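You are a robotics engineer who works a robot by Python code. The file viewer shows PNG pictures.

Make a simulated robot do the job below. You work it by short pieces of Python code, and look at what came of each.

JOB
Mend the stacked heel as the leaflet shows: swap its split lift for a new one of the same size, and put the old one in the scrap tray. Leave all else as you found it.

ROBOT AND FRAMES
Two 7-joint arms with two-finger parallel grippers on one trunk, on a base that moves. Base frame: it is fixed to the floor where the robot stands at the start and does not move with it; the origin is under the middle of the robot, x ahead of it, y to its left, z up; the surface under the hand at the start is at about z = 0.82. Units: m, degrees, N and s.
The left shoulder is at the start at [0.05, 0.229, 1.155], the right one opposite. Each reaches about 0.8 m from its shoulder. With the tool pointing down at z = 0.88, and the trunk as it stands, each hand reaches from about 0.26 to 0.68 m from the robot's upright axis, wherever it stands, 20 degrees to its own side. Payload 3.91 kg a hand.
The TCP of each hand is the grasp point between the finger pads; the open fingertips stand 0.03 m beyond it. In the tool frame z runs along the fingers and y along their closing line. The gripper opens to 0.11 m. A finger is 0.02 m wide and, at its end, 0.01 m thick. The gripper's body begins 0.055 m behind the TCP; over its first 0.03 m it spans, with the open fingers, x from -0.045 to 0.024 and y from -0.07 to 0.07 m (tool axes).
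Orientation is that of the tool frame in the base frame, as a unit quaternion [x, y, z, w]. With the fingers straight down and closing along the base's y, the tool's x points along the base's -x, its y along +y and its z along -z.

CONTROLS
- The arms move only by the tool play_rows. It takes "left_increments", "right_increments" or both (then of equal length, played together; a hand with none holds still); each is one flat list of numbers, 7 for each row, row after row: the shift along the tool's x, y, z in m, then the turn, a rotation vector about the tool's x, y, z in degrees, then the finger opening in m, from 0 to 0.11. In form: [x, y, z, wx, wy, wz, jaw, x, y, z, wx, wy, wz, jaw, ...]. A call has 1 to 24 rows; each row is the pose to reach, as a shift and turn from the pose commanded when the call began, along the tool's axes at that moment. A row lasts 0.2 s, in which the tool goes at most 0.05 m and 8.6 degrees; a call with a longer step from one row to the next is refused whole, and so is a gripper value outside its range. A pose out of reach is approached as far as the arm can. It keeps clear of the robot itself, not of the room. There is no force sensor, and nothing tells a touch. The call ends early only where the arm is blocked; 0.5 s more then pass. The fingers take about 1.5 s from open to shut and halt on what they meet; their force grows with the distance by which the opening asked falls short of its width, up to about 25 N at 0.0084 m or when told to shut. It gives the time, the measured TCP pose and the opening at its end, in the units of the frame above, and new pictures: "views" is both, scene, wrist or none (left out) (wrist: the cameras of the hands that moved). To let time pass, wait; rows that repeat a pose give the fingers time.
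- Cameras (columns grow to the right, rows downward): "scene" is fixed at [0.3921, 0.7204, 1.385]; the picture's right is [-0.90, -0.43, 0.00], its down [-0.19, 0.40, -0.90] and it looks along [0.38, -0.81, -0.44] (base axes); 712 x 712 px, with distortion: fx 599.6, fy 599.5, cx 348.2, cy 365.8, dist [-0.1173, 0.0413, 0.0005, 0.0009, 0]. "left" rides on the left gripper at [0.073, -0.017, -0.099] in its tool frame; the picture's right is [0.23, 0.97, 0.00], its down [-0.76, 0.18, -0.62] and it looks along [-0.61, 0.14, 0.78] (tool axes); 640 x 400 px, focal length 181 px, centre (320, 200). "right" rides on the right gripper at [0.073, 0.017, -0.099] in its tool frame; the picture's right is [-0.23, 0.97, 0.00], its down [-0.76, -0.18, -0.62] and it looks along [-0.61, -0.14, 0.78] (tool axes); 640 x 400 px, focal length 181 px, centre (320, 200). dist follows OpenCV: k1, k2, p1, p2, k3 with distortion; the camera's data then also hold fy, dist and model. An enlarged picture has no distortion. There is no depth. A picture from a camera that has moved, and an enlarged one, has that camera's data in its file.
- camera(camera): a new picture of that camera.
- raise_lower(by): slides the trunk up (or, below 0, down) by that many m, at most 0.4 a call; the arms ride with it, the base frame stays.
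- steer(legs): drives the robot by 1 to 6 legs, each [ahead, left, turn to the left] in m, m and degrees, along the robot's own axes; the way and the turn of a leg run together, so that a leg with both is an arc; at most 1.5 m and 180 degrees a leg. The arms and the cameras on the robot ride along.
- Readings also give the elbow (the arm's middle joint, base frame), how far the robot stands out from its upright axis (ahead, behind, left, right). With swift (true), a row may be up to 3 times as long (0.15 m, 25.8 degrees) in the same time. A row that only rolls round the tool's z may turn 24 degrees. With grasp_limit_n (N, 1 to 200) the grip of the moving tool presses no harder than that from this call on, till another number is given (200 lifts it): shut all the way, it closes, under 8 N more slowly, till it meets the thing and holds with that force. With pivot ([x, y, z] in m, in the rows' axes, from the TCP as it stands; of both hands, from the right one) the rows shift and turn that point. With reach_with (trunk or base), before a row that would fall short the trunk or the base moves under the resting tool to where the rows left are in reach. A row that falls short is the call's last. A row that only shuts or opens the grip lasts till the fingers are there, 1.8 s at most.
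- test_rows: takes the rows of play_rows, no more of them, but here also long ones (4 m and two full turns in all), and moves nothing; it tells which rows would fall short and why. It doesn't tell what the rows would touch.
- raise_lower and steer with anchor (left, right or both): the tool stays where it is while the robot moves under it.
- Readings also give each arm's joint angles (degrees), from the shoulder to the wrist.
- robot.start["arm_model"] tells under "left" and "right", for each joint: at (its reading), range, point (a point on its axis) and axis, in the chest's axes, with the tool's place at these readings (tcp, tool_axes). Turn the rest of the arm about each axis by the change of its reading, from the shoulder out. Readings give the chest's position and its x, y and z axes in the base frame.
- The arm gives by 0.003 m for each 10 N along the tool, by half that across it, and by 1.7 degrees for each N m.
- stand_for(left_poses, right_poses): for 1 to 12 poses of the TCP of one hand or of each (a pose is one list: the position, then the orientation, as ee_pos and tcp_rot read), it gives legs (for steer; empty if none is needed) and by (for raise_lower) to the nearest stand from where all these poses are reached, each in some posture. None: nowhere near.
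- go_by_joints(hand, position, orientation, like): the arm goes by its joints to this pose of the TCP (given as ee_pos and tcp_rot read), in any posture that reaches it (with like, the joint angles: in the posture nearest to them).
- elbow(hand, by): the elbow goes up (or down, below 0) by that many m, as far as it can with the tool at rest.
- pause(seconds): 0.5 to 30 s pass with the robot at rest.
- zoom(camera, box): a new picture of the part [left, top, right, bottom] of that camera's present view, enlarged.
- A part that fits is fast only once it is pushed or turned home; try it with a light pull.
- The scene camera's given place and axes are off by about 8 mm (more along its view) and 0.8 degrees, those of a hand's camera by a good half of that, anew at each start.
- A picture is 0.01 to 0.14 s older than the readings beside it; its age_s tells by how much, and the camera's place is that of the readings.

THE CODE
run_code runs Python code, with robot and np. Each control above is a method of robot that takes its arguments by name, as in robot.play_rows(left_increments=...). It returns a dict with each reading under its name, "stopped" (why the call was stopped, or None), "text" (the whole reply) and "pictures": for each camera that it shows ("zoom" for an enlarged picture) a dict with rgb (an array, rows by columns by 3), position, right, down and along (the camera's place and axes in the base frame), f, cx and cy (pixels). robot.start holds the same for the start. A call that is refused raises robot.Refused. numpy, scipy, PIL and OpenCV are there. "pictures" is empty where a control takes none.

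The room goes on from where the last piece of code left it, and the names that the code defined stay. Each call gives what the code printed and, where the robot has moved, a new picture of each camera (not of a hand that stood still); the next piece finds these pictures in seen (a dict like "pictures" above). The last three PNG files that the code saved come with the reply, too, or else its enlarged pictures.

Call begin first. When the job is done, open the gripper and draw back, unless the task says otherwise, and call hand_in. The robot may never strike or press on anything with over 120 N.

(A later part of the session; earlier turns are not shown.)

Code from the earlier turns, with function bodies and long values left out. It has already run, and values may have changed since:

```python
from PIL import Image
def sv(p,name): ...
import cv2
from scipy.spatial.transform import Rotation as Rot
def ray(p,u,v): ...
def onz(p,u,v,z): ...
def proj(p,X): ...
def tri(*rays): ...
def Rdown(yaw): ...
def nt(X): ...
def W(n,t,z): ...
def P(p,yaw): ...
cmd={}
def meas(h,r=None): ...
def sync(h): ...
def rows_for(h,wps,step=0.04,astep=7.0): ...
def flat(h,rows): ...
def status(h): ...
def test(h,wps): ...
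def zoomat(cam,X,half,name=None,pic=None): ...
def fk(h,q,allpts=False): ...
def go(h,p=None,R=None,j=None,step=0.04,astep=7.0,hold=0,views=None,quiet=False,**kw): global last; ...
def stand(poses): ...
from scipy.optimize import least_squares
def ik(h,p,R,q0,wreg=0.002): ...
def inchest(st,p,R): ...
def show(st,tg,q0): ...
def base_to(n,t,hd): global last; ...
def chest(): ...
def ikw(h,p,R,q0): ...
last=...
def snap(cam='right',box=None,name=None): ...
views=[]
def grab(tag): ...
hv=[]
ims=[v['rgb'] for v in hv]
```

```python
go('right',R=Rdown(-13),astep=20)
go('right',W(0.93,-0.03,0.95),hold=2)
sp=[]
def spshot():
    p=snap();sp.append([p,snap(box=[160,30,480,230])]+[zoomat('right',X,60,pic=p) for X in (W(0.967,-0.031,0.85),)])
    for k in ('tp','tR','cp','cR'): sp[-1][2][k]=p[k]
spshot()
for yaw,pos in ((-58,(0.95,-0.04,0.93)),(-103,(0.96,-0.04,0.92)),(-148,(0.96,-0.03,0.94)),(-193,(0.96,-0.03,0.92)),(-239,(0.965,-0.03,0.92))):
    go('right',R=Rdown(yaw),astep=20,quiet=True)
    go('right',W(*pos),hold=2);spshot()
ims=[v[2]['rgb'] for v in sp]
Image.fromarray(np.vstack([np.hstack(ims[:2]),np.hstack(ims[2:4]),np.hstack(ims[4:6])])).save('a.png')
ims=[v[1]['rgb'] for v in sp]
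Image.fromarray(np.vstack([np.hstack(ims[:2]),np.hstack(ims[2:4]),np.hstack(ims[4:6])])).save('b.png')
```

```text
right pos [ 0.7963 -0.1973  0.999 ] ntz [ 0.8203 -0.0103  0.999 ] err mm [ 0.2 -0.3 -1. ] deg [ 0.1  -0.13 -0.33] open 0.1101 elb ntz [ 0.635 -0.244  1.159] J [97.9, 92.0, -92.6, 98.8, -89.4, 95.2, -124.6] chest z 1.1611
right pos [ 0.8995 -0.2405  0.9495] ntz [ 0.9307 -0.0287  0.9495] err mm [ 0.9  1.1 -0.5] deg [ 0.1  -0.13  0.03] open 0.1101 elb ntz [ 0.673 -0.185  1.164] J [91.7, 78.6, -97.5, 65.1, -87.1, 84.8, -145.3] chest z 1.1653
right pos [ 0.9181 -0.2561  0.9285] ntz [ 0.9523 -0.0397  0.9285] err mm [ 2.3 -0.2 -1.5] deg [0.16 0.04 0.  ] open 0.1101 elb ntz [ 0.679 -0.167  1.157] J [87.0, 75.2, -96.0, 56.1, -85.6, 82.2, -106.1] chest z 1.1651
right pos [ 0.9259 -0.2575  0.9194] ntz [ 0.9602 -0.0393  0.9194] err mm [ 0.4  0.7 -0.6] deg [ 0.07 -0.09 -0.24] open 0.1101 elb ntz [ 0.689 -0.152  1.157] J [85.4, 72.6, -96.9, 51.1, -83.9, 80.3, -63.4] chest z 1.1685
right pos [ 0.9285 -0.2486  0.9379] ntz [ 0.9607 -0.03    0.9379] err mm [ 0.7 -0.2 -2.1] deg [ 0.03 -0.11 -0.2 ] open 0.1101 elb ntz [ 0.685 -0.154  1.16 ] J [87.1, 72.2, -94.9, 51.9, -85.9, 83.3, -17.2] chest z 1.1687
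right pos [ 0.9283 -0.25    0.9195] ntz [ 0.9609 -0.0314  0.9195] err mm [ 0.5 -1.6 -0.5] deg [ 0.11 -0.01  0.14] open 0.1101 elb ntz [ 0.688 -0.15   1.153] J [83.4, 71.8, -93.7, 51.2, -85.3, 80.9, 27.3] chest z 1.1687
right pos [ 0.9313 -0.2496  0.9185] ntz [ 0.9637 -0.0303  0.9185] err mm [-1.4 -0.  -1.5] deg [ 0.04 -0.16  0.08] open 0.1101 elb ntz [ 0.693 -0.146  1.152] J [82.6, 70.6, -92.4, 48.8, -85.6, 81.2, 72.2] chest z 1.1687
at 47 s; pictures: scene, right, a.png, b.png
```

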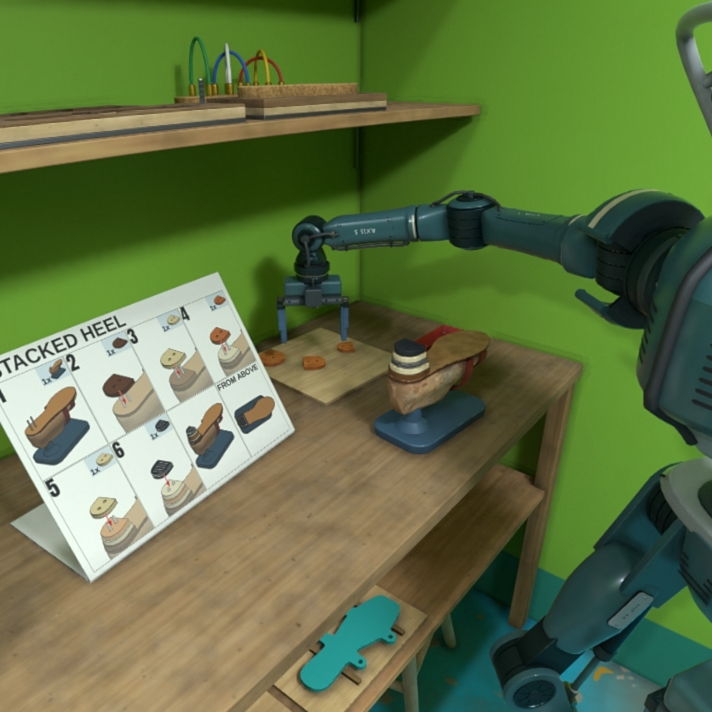

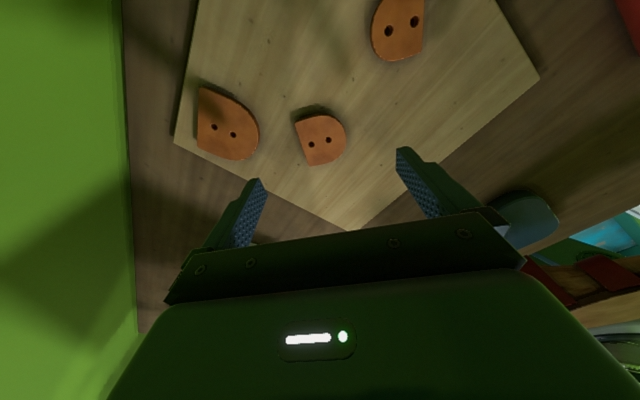

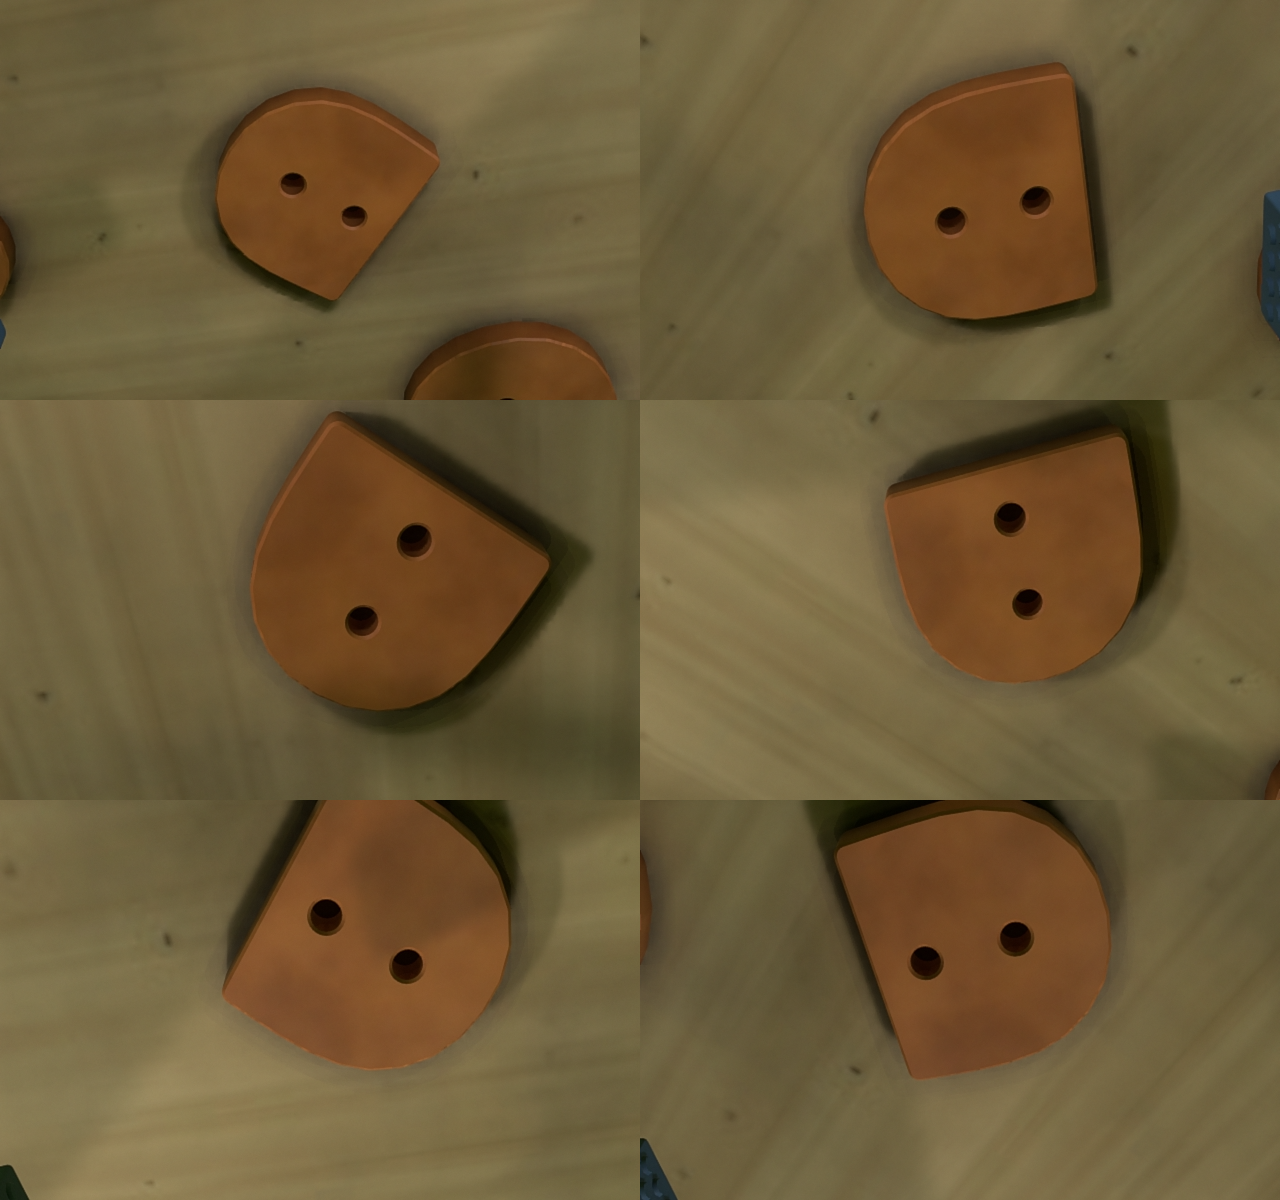

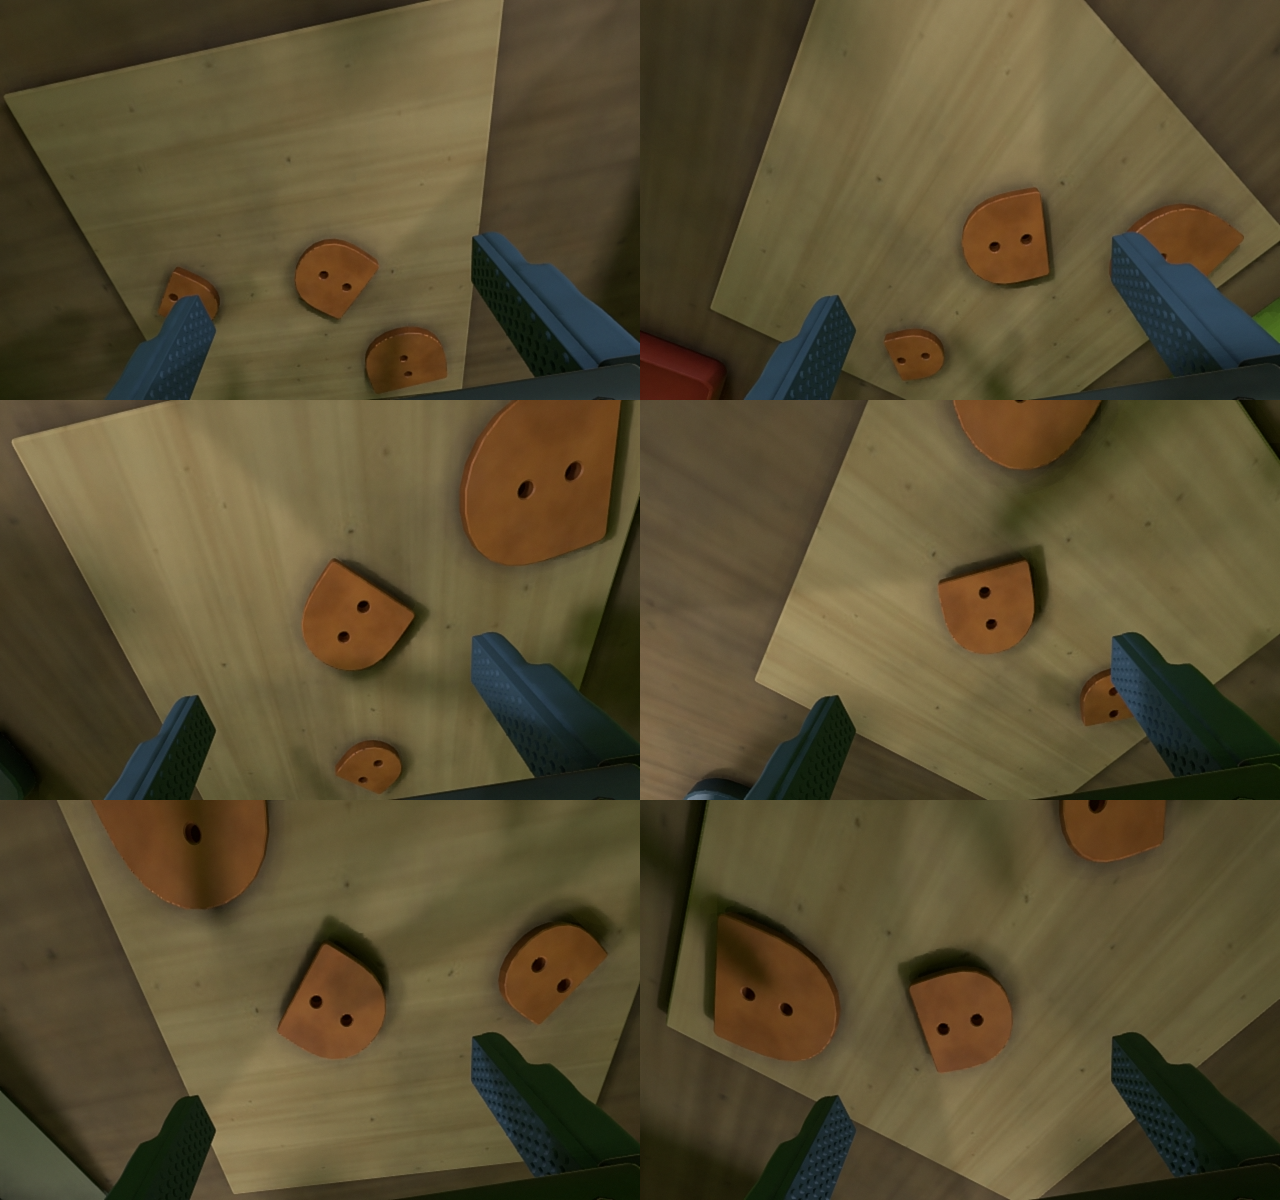

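```python
def camtool(p):
    Rw=np.array([p['right'],p['down'],p['along']]).T
    return p['tR'].inv().apply(p['position']-p['tp']),p['tR'].inv().as_matrix()@Rw
cts=[camtool(v[0]) for v in sp]
ct0=np.mean([c[0] for c in cts],0);cR0=Rot.from_matrix(np.array([c[1] for c in cts])).mean()
print(ct0,cR0.as_matrix().T,np.std([c[0] for c in cts],0))
def refine(p,u,v,r):
    g=p['rgb'][...,0].astype(float);H,Wd=g.shape
    for it in range(3):
        yy,xx=np.mgrid[0:H,0:Wd];d=np.hypot(xx-u,yy-v)
        bg=np.median(g[(d>r*1.35)&(d<r*1.8)]);m=(d<r*1.35)&(g<bg*0.8)
        u,v=xx[m].mean()+.5,yy[m].mean()+.5
    return u,v
obs=[]
for i,(a,b) in enumerate([((354,216),(293,184)),((396,200),(311,221)),((414,141),(362,221)),((370,119),(387,203)),((325,117),(407,166)),((286,163),(376,139))]):
    for nm,uv in (('A',a),('B',b)):
        obs.append((i,sp[i][2],nm,uv,1.0))
for i,d in enumerate([dict(Bb=(404,358),Ab=(408,373),As=(173,297),c3=(462,389)),dict(As=(261,360),Bs=(285,355),c4=(71,308)),dict(Bb=(525,89),Ab=(573,70),Bs=(378,362),As=(362,379),c2=(12,40)),dict(Bs=(473,291),As=(473,313),c2=(115,280)),dict(Bb=(193,33),Bs=(538,165),As=(563,185),c2=(234,393)),dict(Ab=(108,194),Bb=(146,209),c3=(28,225))]):
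    for nm,uv in d.items():
        if nm!='c4': obs.append((i,sp[i][1],nm,uv,1.0))
# heel top rib corners
hobs=[dict(r1=(367,177),r2=(239,191)),dict(r1=(339,129),r2=(258,222)),dict(r1=(363,228),r2=(263,157)),dict(r1=(311,263),r2=(300,145)),dict(r2=(335,157),r1=(254,256))]
ims=[]
for v in hv:
    g=cv2.cvtColor(v['rgb'],cv2.COLOR_RGB2GRAY).astype(float);ims.append(np.clip((g-15)*5,0,255).astype(np.uint8)[50:370,80:520])
Image.fromarray(np.vstack([np.hstack(ims[:3]),np.hstack(ims[3:]+[ims[0]*0])])).save('a.png')
fobs=[((0.01,-0.055,0.03),(197,296)),((-0.01,-0.055,0.03),(215,330)),((0.01,0.055,0.03),(472,238)),((-0.01,0.055,0.03),(472,279))]
def BA(obs,poses,usef=1.0):
    names=sorted(set(o[2] for o in obs));X0=[]
    for n in names: X0.append(tri(*[ray(o[1],*o[3]) for o in obs if o[2]==n])[0])
    nv=len(poses)
    def f(x):
        ct=ct0+x[:3];cR=cR0*Rot.from_rotvec(x[3:6]);dp=x[6:6+6*nv].reshape(nv,6);X=x[6+6*nv:].reshape(-1,3);r=[]
        cams=[]
        for i,(tp,tR) in enumerate(poses):
            tR2=Rot.from_rotvec(dp[i,3:])*tR;cams.append((tp+dp[i,:3]+tR2.apply(ct),(tR2*cR).as_matrix()))
        for i,p,n,uv,s in obs:
            Y=(X[names.index(n)]-cams[i][0])@cams[i][1]
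            r+=[(p['cx']+p['f']*Y[0]/Y[2]-uv[0])/s,(p['cy']+p['f']*Y[1]/Y[2]-uv[1])/s]
        p=sp[0][1]
        for Xf,uv in fobs:
            Y=cR.inv().apply(np.array(Xf)-ct);r+=[usef*(p['cx']+p['f']*Y[0]/Y[2]-uv[0])/2,usef*(p['cy']+p['f']*Y[1]/Y[2]-uv[1])/2]
        return np.r_[r,(dp[:,:3]/0.0005).ravel(),(dp[:,3:]/np.radians(0.1)).ravel(),x[:3]/0.004,x[3:6]/np.radians(0.5)]
    s=least_squares(f,np.r_[np.zeros(6+6*nv),np.ravel(X0)],x_scale=1e-3)
    cov=np.linalg.inv(s.jac.T@s.jac)
    print('dt mm',s.x[:3]*1e3,'dr deg',np.degrees(s.x[3:6]),'sd',np.sqrt(np.diag(cov)[:3])*1e3,np.degrees(np.sqrt(np.diag(cov)[3:6])))
    no=2*len(obs);print('rms',np.sqrt(np.mean(s.fun[:no]**2)),'max',np.abs(s.fun[:no]).max(),'finger',s.fun[no:no+8]*2,'pose rms',np.sqrt(np.mean(s.fun[no+8:-6]**2)))
    X=dict(zip(names,s.x[6+6*nv:].reshape(-1,3)))
    for n in names: print(n,X[n],nt(X[n]))
    return ct0+s.x[:3],cR0*Rot.from_rotvec(s.x[3:6]),X
poses=[(v[0]['tp'],v[0]['tR']) for v in sp]
BA(obs,poses,0.0)
CT,CR,XX=BA(obs,poses,1.0)
```

```text
[ 0.073   0.0166 -0.0986] [[-0.2274  0.9738 -0.0002]
 [-0.7618 -0.178  -0.6228]
 [-0.6065 -0.1415  0.7824]] [0.0006 0.0013 0.0006]
dt mm [-0.5884 -4.4426  0.4008] dr deg [ 0.2217 -0.2603 -0.3811] sd [1.8044 0.8848 3.9978] [0.2188 0.3117 0.3796]
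rms 0.37644192905345397 max 0.7411797722107849 finger [-0. -0.  0. -0.  0. -0.  0.  0.] pose rms 0.5756021473665393
A [ 0.9469 -0.2501  0.8405] [ 0.9789 -0.0273  0.8405]
Ab [ 1.0401 -0.2372  0.8399] [1.0668 0.0066 0.8399]
As [ 0.9032 -0.3574  0.8397] [ 0.9609 -0.1417  0.8397]
B [ 0.9324 -0.2597  0.8406] [ 0.967  -0.0399  0.8406]
Bb [ 1.0227 -0.2355  0.8398] [1.0495 0.0042 0.8398]
Bs [ 0.9177 -0.3476  0.8397] [ 0.9728 -0.1289  0.8397]
c2 [ 0.8448 -0.1306  0.8298] [0.8523 0.0658 0.8298]
c3 [ 1.0849 -0.203   0.8316] [1.1026 0.0501 0.8316]
dt mm [ 0.7339 -3.724   0.0761] dr deg [ 0.1601 -0.3997 -0.2484] sd [0.7687 0.7779 0.9487] [0.2123 0.2568 0.2668]
rms 0.38498706816103095 max 0.8087329572036879 finger [ 0.6088 -2.6484  1.992   1.108   1.7652 -2.4493  0.3663  3.3446] pose rms 0.607484740269132
A [ 0.9473 -0.2502  0.8381] [ 0.9794 -0.0272  0.8381]
Ab [ 1.0421 -0.2373  0.8374] [1.0688 0.0069 0.8374]
As [ 0.9026 -0.3589  0.8374] [ 0.9607 -0.1433  0.8374]
B [ 0.9325 -0.2599  0.8382] [ 0.9672 -0.0401  0.8382]
Bb [ 1.0244 -0.2356  0.8373] [1.0511 0.0045 0.8373]
Bs [ 0.9173 -0.3491  0.8374] [ 0.9728 -0.1304  0.8374]
c2 [ 0.8441 -0.1285  0.8274] [0.8511 0.0676 0.8274]
c3 [ 1.0876 -0.2028  0.8291] [1.1052 0.0509 0.8291]
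at 47 s; pictures: a.png
```

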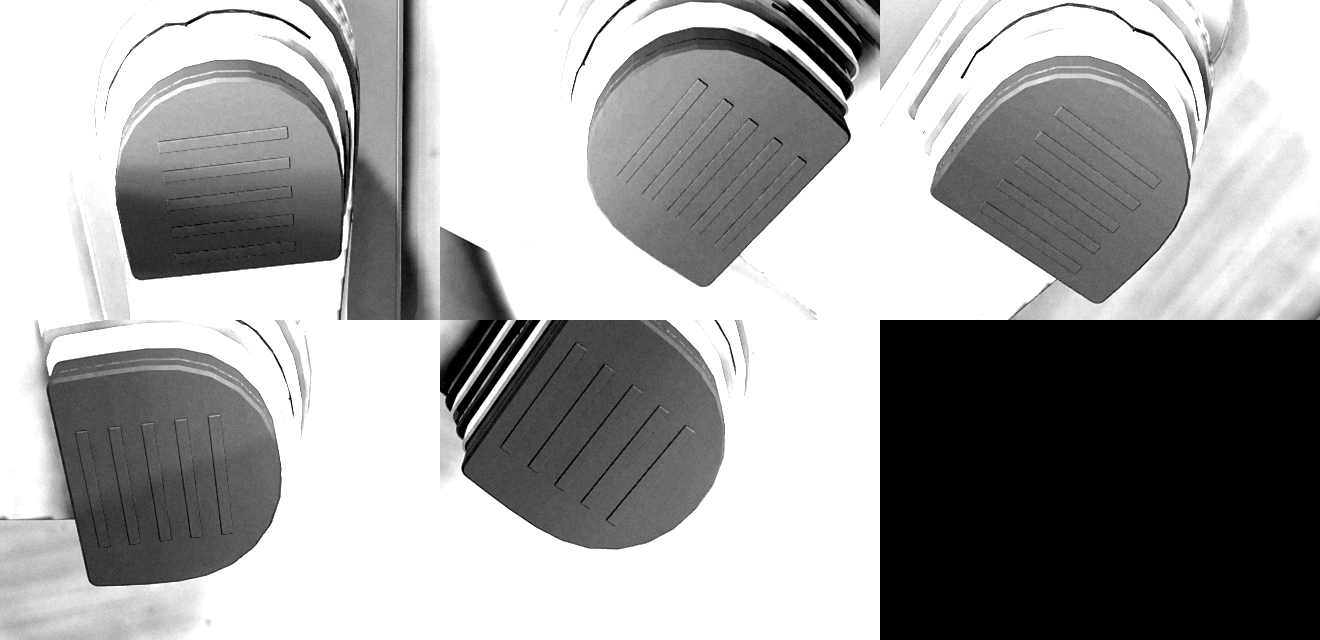

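```python
hobs=[dict(r1=(367,176),r2=(238,192),q2=(255,312),q1=(375,300)),dict(r1=(339,128),r2=(257,227),q1=(446,211),q2=(363,300)),dict(r1=(360,231),r2=(261,156),q2=(179,259),q1=(276,324)),dict(r1=(313,263),r2=(300,145),q2=(156,162),q1=(179,278)),dict(r2=(334,161),r1=(255,256),q2=(217,73),q1=(140,177))]
obs2=obs+[(6+i,hv[i],n,uv,1.5) for i,d in enumerate(hobs) for n,uv in d.items()]
allv=[v[0] for v in sp]+hv
print('MEAS');BA(obs2,[(v['tp'],v['tR']) for v in allv],1.0)
print('CMD');CT,CR,XX=BA(obs2,[(v['cp'],v['cR']) for v in allv],1.0)
print([np.round((v['tR']*v['cR'].inv()).as_rotvec(degrees=True),2) for v in allv])
```

```text
MEAS
dt mm [ 0.6124 -3.5645  0.148 ] dr deg [ 0.1738 -0.4226 -0.2255] sd [0.7571 0.7302 0.9409] [0.2071 0.2515 0.2658]
rms 0.3710730408502058 max 0.9192962528481985 finger [ 0.2226 -2.5871  1.6654  1.1858  1.5059 -2.5729  0.1604  3.2703] pose rms 0.48139454729519165
A [ 0.9473 -0.2502  0.8381] [ 0.9794 -0.0273  0.8381]
Ab [ 1.042  -0.2374  0.8374] [1.0687 0.0068 0.8374]
As [ 0.9026 -0.3589  0.8374] [ 0.9607 -0.1433  0.8374]
B [ 0.9325 -0.2599  0.8382] [ 0.9672 -0.0401  0.8382]
Bb [ 1.0244 -0.2357  0.8373] [1.0511 0.0044 0.8373]
Bs [ 0.9173 -0.3491  0.8374] [ 0.9728 -0.1304  0.8374]
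c2 [ 0.8442 -0.1286  0.8274] [0.8512 0.0676 0.8274]
c3 [ 1.0875 -0.203   0.8291] [1.1052 0.0507 0.8291]
q1 [ 0.681  -0.1084  0.996 ] [0.6878 0.0499 0.996 ]
q2 [ 0.659  -0.1008  0.9962] [0.6646 0.0523 0.9962]
r1 [ 0.6892 -0.0843  0.996 ] [0.6902 0.0753 0.996 ]
r2 [ 0.6672 -0.0768  0.996 ] [0.6671 0.0776 0.996 ]
CMD
dt mm [ 0.9738 -3.6715 -0.2027] dr deg [ 0.1952 -0.2073 -0.1325] sd [0.7622 0.7315 0.9454] [0.207  0.2513 0.2662]
rms 0.33666756173851964 max 0.954952131716747 finger [-0.513  -2.0658  0.9106  1.5938 -0.3153 -2.026  -1.5666  3.543 ] pose rms 0.41942216859838016
A [ 0.9468 -0.2504  0.8384] [ 0.979  -0.0276  0.8384]
Ab [ 1.0424 -0.2375  0.837 ] [1.0691 0.0068 0.837 ]
As [ 0.902  -0.3596  0.8381] [ 0.9603 -0.1441  0.8381]
B [ 0.932  -0.2602  0.8386] [ 0.9668 -0.0405  0.8386]
Bb [ 1.0244 -0.2358  0.8372] [1.0511 0.0044 0.8372]
Bs [ 0.9169 -0.3497  0.8383] [ 0.9725 -0.1311  0.8383]
c2 [ 0.8436 -0.1291  0.8284] [0.8508 0.067  0.8284]
c3 [ 1.088  -0.203   0.8287] [1.1056 0.0508 0.8287]
q1 [ 0.6799 -0.1081  0.9966] [0.6867 0.05   0.9966]
q2 [ 0.6579 -0.1005  0.9968] [0.6634 0.0524 0.9968]
r1 [ 0.6881 -0.0839  0.9968] [0.6891 0.0755 0.9968]
r2 [ 0.6661 -0.0764  0.9967] [0.6659 0.0777 0.9967]
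[array([ 0.1 , -0.13,  0.03]), array([0.16, 0.04, 0.  ]), array([ 0.07, -0.09, -0.24]), array([ 0.03, -0.11, -0.2 ]), array([ 0.11, -0.01,  0.14]), array([ 0.04, -0.16,  0.08]), array([ 0.  ,  0.  , -0.07]), array([ 0.08,  0.14, -0.2 ]), array([-0.1 ,  0.06,  0.26]), array([0.  , 0.  , 0.03]), array([ 0.  ,  0.  , -0.09])]
at 47 s; pictures: none, as the robot has not moved
```

```python
def fix(p,use='c'):
    q=dict(p);tp,tR=p[use+'p'],p[use+'R'];M=(tR*CR).as_matrix()
    q['position']=tp+tR.apply(CT);q['right'],q['down'],q['along']=M.T;return q
def ortho(p,C,ang,half=0.04,res=0.000125,grid=0.005,gain=1.0):
    # image x along direction ang (base deg), image y = up is ang+90
    ex=np.array([np.cos(np.radians(ang)),np.sin(np.radians(ang)),0]);ey=np.array([-ex[1],ex[0],0]);n=int(round(2*half/res))
    a=(np.arange(n)+.5-n/2)*res;xx,yy=np.meshgrid(a,-a)
    uv=proj(p,C+xx.reshape(-1,1)*ex+yy.reshape(-1,1)*ey).astype(np.float32).reshape(n,n,2)-0.5
    im=cv2.remap(p['rgb'],uv[...,0],uv[...,1],cv2.INTER_LINEAR);im=np.clip(im*float(gain),0,255).astype(np.uint8)
    if grid:
        ov=im.copy()
        for k in range(-int(half/grid),int(half/grid)+1):
            x=int(round(n/2+k*grid/res));col=(0,255,255) if k==0 else (255,255,255)
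            cv2.line(ov,(x,0),(x,n),col,1);cv2.line(ov,(0,x),(n,x),col,1)
        im=cv2.addWeighted(im,0.75,ov,0.25,0)
    return im
d=XX['A']-XX['B'];angS=np.degrees(np.arctan2(d[1],d[0]));CS=(XX['A']+XX['B'])/2;print('spare',CS,angS,np.linalg.norm(d))
d=XX['q1']+XX['q2']-XX['r1']-XX['r2'];a1=np.degrees(np.arctan2(d[1],d[0]));d=XX['q1']-XX['q2']+XX['r1']-XX['r2'];a2=np.degrees(np.arctan2(d[1],d[0]))-90
angH=(a1+a2)/2;CH=(XX['q1']+XX['q2']+XX['r1']+XX['r2'])/4;print('heel',CH,a1,a2)
ims=[ortho(fix(sp[3][2]),CS,angS),ortho(fix(sp[1][2]),CS,angS),ortho(fix(hv[3]),CH,angH,gain=2),ortho(fix(hv[3]),CH-[0,0,0.021],angH,gain=1.5)]
Image.fromarray(np.vstack([np.hstack(ims[:2]),np.hstack(ims[2:])])).save('a.png')
ims=[]
for k,i in (('b',5),('s',4)):
    d=XX['A'+k]-XX['B'+k];ims.append(ortho(fix(sp[i][1]),(XX['A'+k]+XX['B'+k])/2,np.degrees(np.arctan2(d[1],d[0]))))
Image.fromarray(np.hstack(ims)).save('b.png')
```

```text
spare [ 0.9394 -0.2553  0.8385] 33.39010043429394 0.01776285406391703
heel [ 0.673  -0.0922  0.9967] -108.74352391153498 -108.88484465280939
at 47 s; pictures: a.png, b.png
```

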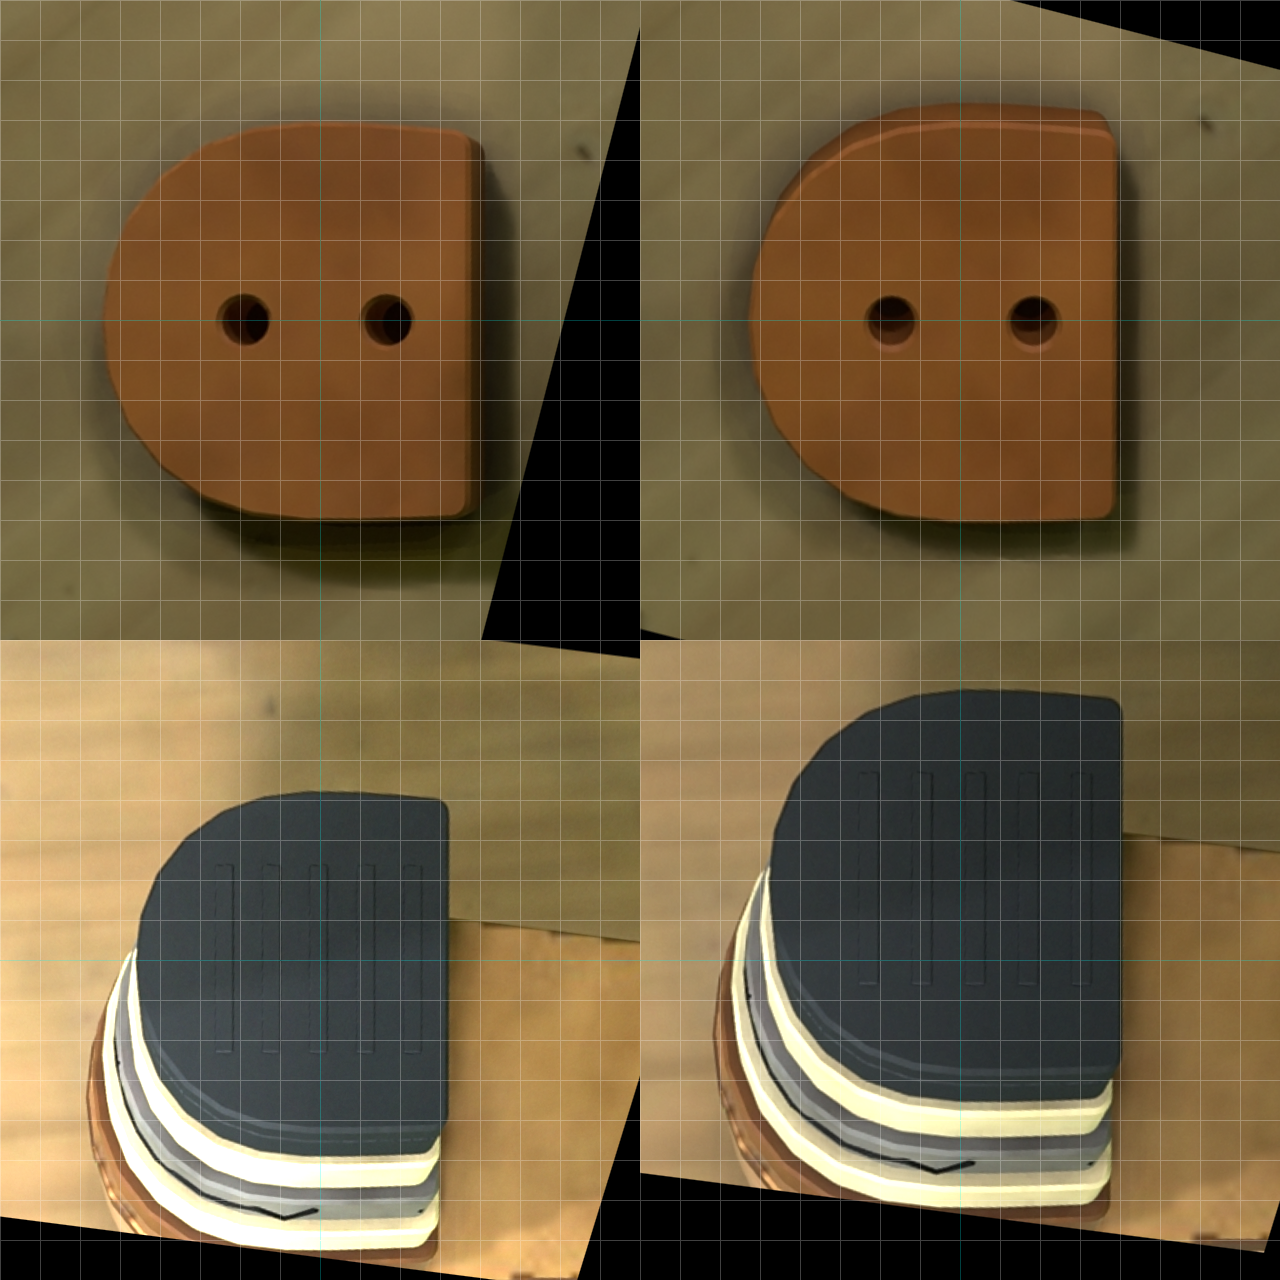

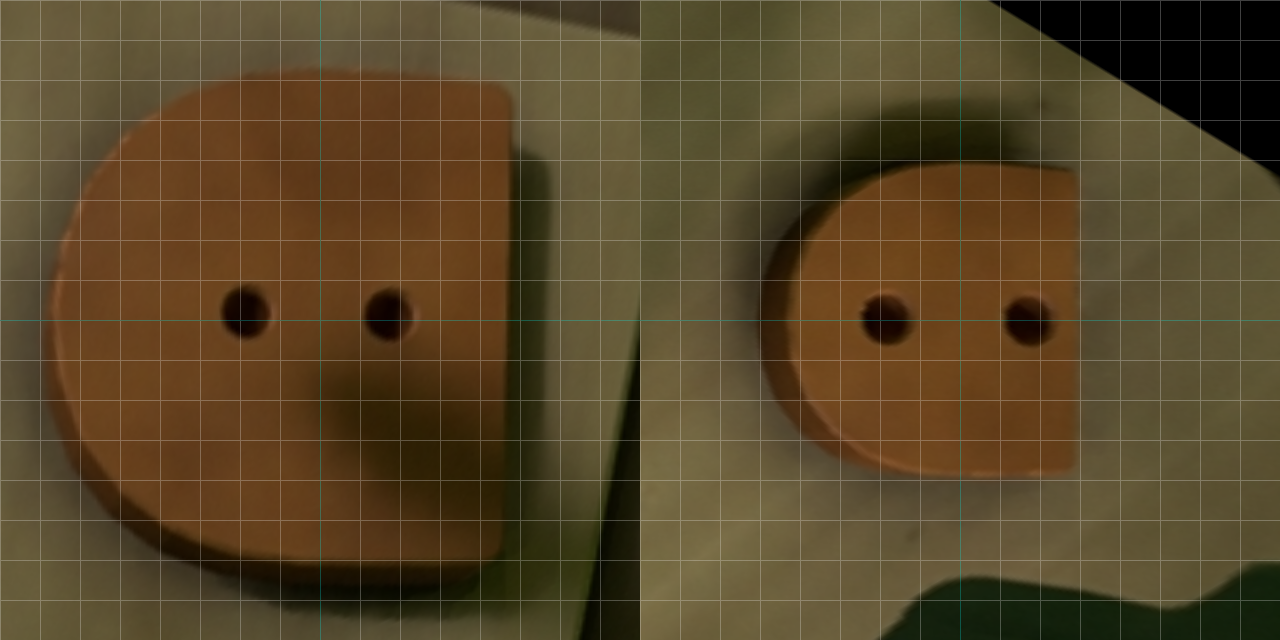

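```python
YH=angH+90
AX=np.array([np.cos(np.radians(angH)),np.sin(np.radians(angH)),0]);LAT=np.array([-AX[1],AX[0],0])
def H(a,l,z): 
    p=CH+a*AX+l*LAT;return np.array([p[0],p[1],z])
go('right',W(0.91,-0.04,0.97),quiet=True)
go('right',R=Rdown(YH),astep=20,quiet=True)
go('right',W(0.82,-0.01,1.02),quiet=True)
go('right',W(0.76,0.02,1.05),j=0.07)
go('right',H(-0.0035,0,1.05),step=0.03)
go('right',H(-0.0035,0,1.03),step=0.01,hold=2)
def look(zs=None,gain=1.5):
    global lw,ls
    lw=snap(box=[260,135,400,222]);ls=snap('scene',[365,305,455,395])
    a=np.zeros((712,1352,3),np.uint8);a[:,:712]=ls['rgb'];a[:400,712:]=np.clip(lw['rgb']*gain,0,255)
    Image.fromarray(a).save('a.png')
look()
```

```text
STOPPED None [('right hand out of reach, approached as far as the arm can', 'row 6 (row 6: joint 6, 7 at its end (1 is at the shoulder); short by 0.002 m and 20.0 degrees)')]
right pos [ 0.8786 -0.2482  0.9676] ntz [ 0.9121 -0.041   0.9676] err mm [ 1.8 -1.5 -2.4] deg [-0.   -0.   40.02] open 0.1101 elb ntz [ 0.658 -0.156  1.044] J [29.1, 59.7, 7.5, 72.1, -131.1, 114.7, 173.0] chest z 1.1699
Traceback (most recent call last):
  File "code25", line 7, in <module>
    go('right',R=Rdown(YH),astep=20,quiet=True)
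    ~~^^^^^^^^^^^^^^^^^^^^^^^^^^^^^^^^^^^^^^^^^
  File "code7", line 15, in go
    print('STOPPED',last['stopped'],[(k,last[k]) for k in short]);status(h);sync(h);raise RuntimeError('stopped')
                                                                                    ^^^^^^^^^^^^^^^^^^^^^^^^^^^^^
RuntimeError: stopped
at 52 s; pictures: scene, right
```

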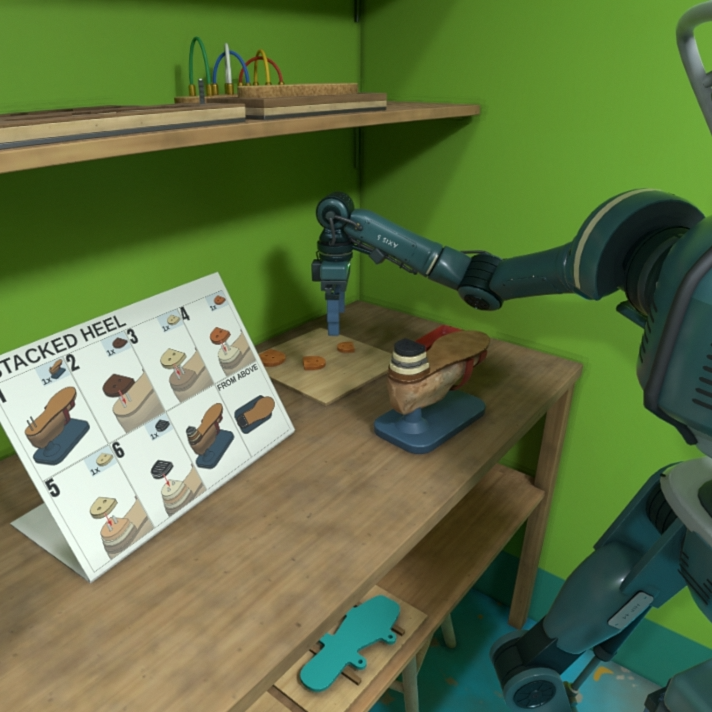

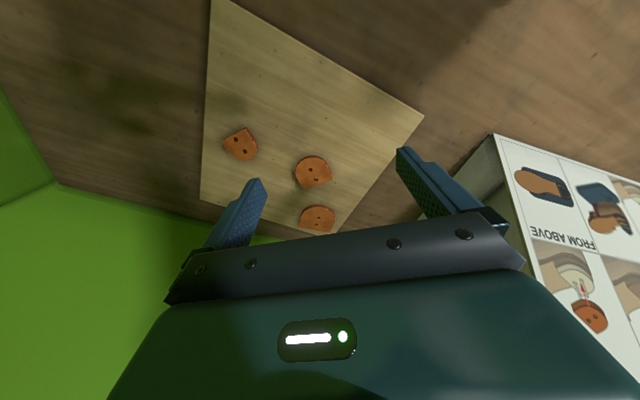

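```python
def yaw_of(R): 
    v=R.apply([0,1,0]);return np.degrees(np.arctan2(v[1],v[0]))-90
def turn(dy,quiet=True):
    y0=yaw_of(cmd['right'][1]);n=int(np.ceil(abs(dy)/80))
    for i in range(1,n+1): go('right',R=Rdown(y0+dy*i/n),astep=20,quiet=quiet and i<n)
print(yaw_of(cmd['right'][1]))
turn(100)
last=robot.elbow(hand='right',by=0.12);status('right')
```

```text
21.204116585656962
right pos [ 0.8782 -0.2485  0.9672] ntz [ 0.9117 -0.0414  0.9672] err mm [-0.4 -0.3 -0.4] deg [-0.   -0.    0.23] open 0.1101 elb ntz [ 0.658 -0.197  1.104] J [32.3, 74.5, -16.2, 72.2, -107.9, 101.9, 80.7] chest z 1.1666
right pos [ 0.8785 -0.2483  0.9669] ntz [ 0.912  -0.0411  0.9669] err mm [-0.1 -0.1 -0.7] deg [-0.04  0.16 -0.03] open 0.1101 elb ntz [ 0.666 -0.203  1.198] J [125.4, 81.0, -135.6, 72.1, -81.6, 81.8, 82.4] chest z 1.1743
at 57 s; pictures: scene, right
```

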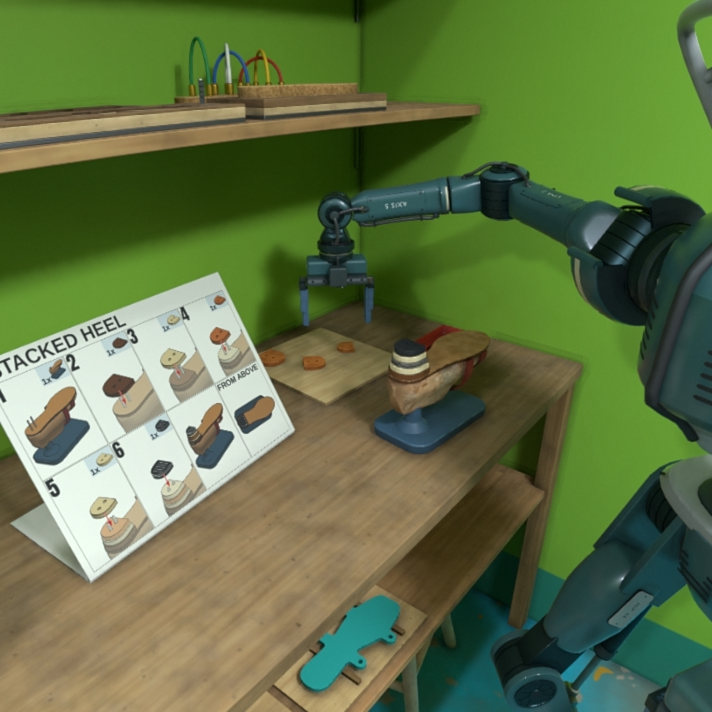

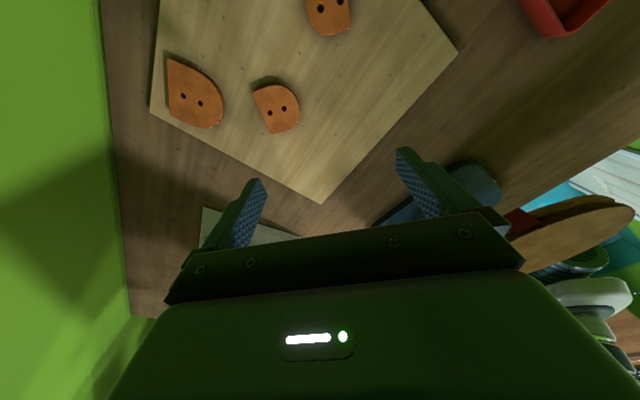

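```python
last=robot.elbow(hand='right',by=-0.025);status('right')
turn(YH-(-238.8))
print(yaw_of(cmd['right'][1]))
go('right',W(0.82,-0.01,1.02),Rdown(YH))
go('right',W(0.76,0.02,1.05),j=0.07)
go('right',H(-0.0035,0,1.05),step=0.03)
go('right',H(-0.0035,0,1.033),step=0.01,hold=2)
def look(gain=1.5,sbox=[365,305,455,395],name='a.png'):
    global lw,ls
    lw=snap(box=[255,140,395,227]);ls=snap('scene',sbox)
    a=np.zeros((712,1352,3),np.uint8);a[:,:712]=ls['rgb'];a[:lw['rgb'].shape[0],712:712+lw['rgb'].shape[1]]=np.clip(lw['rgb']*gain,0,255)
    Image.fromarray(a).save(name)
look()
Image.fromarray(ortho(fix(lw),CH,angH,gain=2)).save('b.png')
```

```text
right pos [ 0.8784 -0.2481  0.9678] ntz [ 0.9118 -0.041   0.9678] err mm [-0.2  0.1  0.2] deg [-0.04  0.16 -0.03] open 0.1101 elb ntz [ 0.663 -0.204  1.18 ] J [107.9, 82.8, -112.9, 72.1, -86.3, 85.8, 82.8] chest z 1.1673
right pos [ 0.8793 -0.249   0.9687] ntz [ 0.9129 -0.0416  0.9687] err mm [ 0.7 -0.8  1.1] deg [0.15 0.21 0.51] open 0.1101 elb ntz [ 0.661 -0.207  1.173] J [96.1, 83.2, -99.4, 71.9, -88.1, 87.2, -137.7] chest z 1.1692
-18.81006769651522
right pos [ 0.7955 -0.1965  1.0207] ntz [ 0.8194 -0.0097  1.0207] err mm [-0.6  0.5  0.7] deg [ 0.11 -0.02  0.17] open 0.1101 elb ntz [ 0.634 -0.244  1.17 ] J [100.0, 92.0, -92.6, 99.0, -89.1, 97.4, -119.0] chest z 1.1692
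right pos [ 0.7433 -0.1545  1.0518] ntz [0.7589 0.0193 1.0518] err mm [-1.2 -0.4  1.8] deg [ 0.11 -0.02  0.06] open 0.0701 elb ntz [ 0.635 -0.247  1.171] J [101.5, 92.0, -87.9, 111.6, -85.2, 102.8, -105.9] chest z 1.1692
right pos [ 0.6734 -0.0903  1.0498] ntz [0.6762 0.0659 1.0498] err mm [-0.7 -1.4 -0.2] deg [-0.   -0.    0.06] open 0.0701 elb ntz [ 0.65  -0.224  1.178] J [99.9, 87.4, -85.3, 126.5, -80.8, 101.4, -86.0] chest z 1.1692
right pos [ 0.6729 -0.0896  1.0329] ntz [0.6756 0.0664 1.0329] err mm [-1.2 -0.7 -0.1] deg [ 0.11 -0.02  0.17] open 0.0701 elb ntz [ 0.648 -0.232  1.176] J [97.8, 88.1, -86.6, 127.2, -82.8, 98.7, -86.4] chest z 1.1692
at 67 s; pictures: scene, right, a.png, b.png
```

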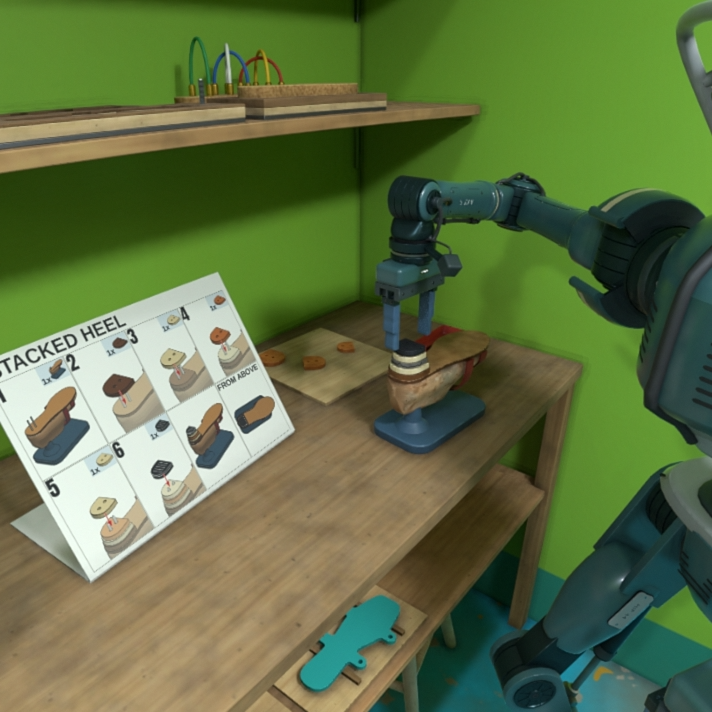

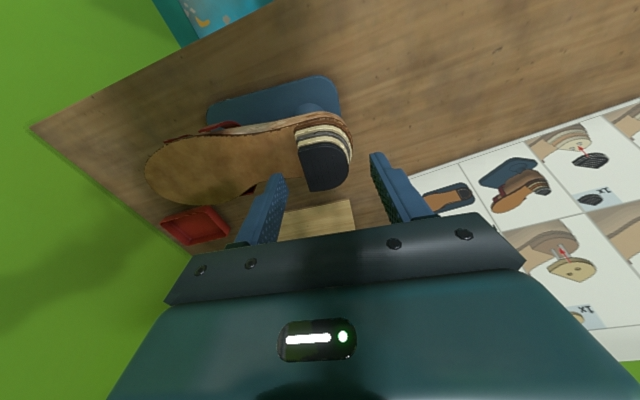

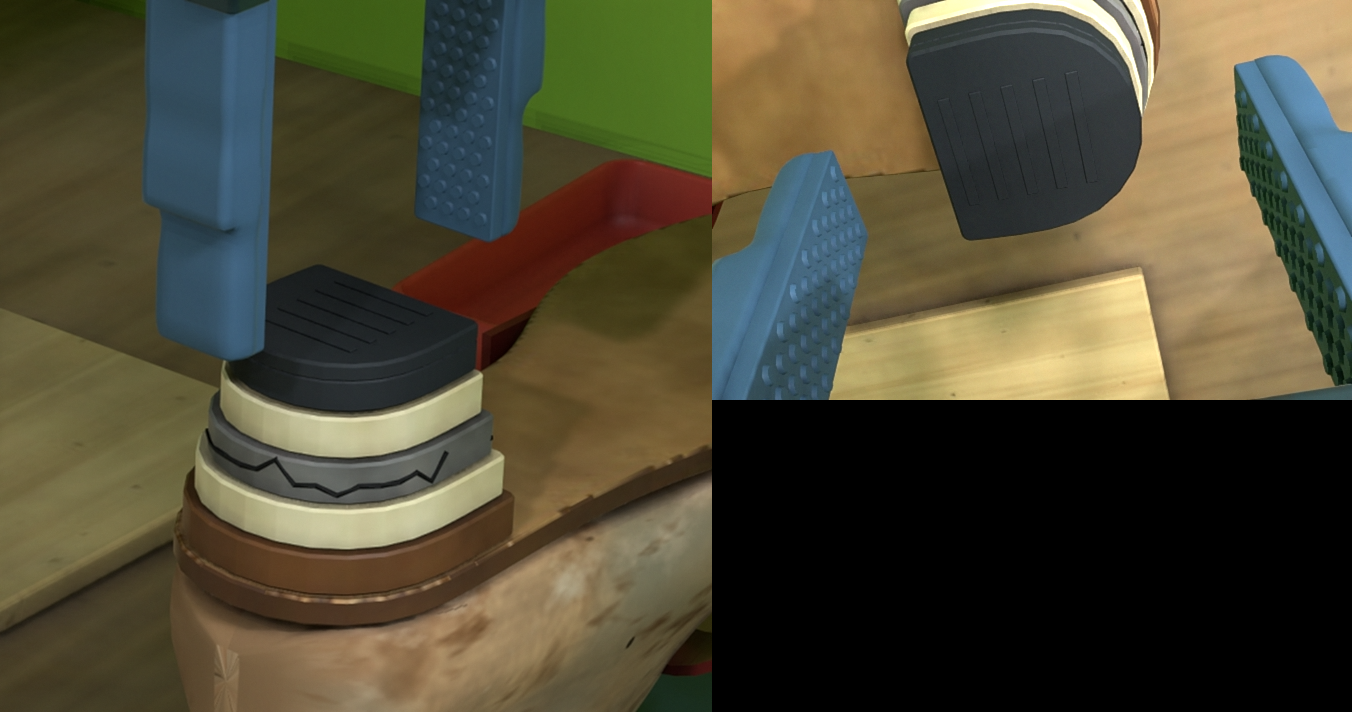

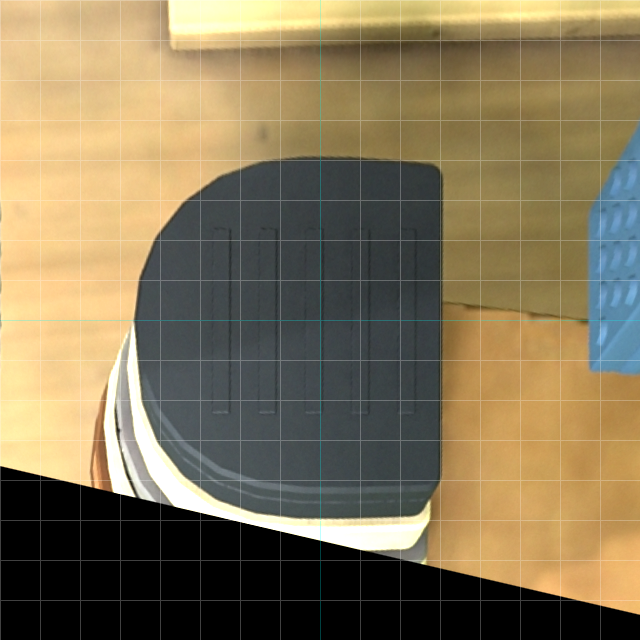

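```python
cmd['right'][0]=cmd['right'][0]+np.array([-0.0013,-0.00015,0.0013])
go('right',H(-0.0035,0,1.017),step=0.005,hold=1)
go('right',j=0.05,hold=3)
look()
Image.fromarray(ortho(fix(lw),CH,angH,gain=2)).save('b.png')
```

```text
right pos [ 0.6735 -0.0884  1.0159] ntz [0.6759 0.0677 1.0159] err mm [-0.6  0.5 -1.1] deg [-0.   -0.    0.17] open 0.0701 elb ntz [ 0.646 -0.229  1.174] J [95.6, 88.4, -88.0, 127.5, -85.1, 95.9, -86.7] chest z 1.1692
right pos [ 0.6735 -0.0884  1.0159] ntz [0.6759 0.0677 1.0159] err mm [-0.6  0.5 -1.1] deg [-0.   -0.    0.17] open 0.05 elb ntz [ 0.646 -0.229  1.174] J [95.6, 88.4, -88.0, 127.5, -85.1, 95.9, -86.7] chest z 1.1692
at 70 s; pictures: scene, right, a.png, b.png
```

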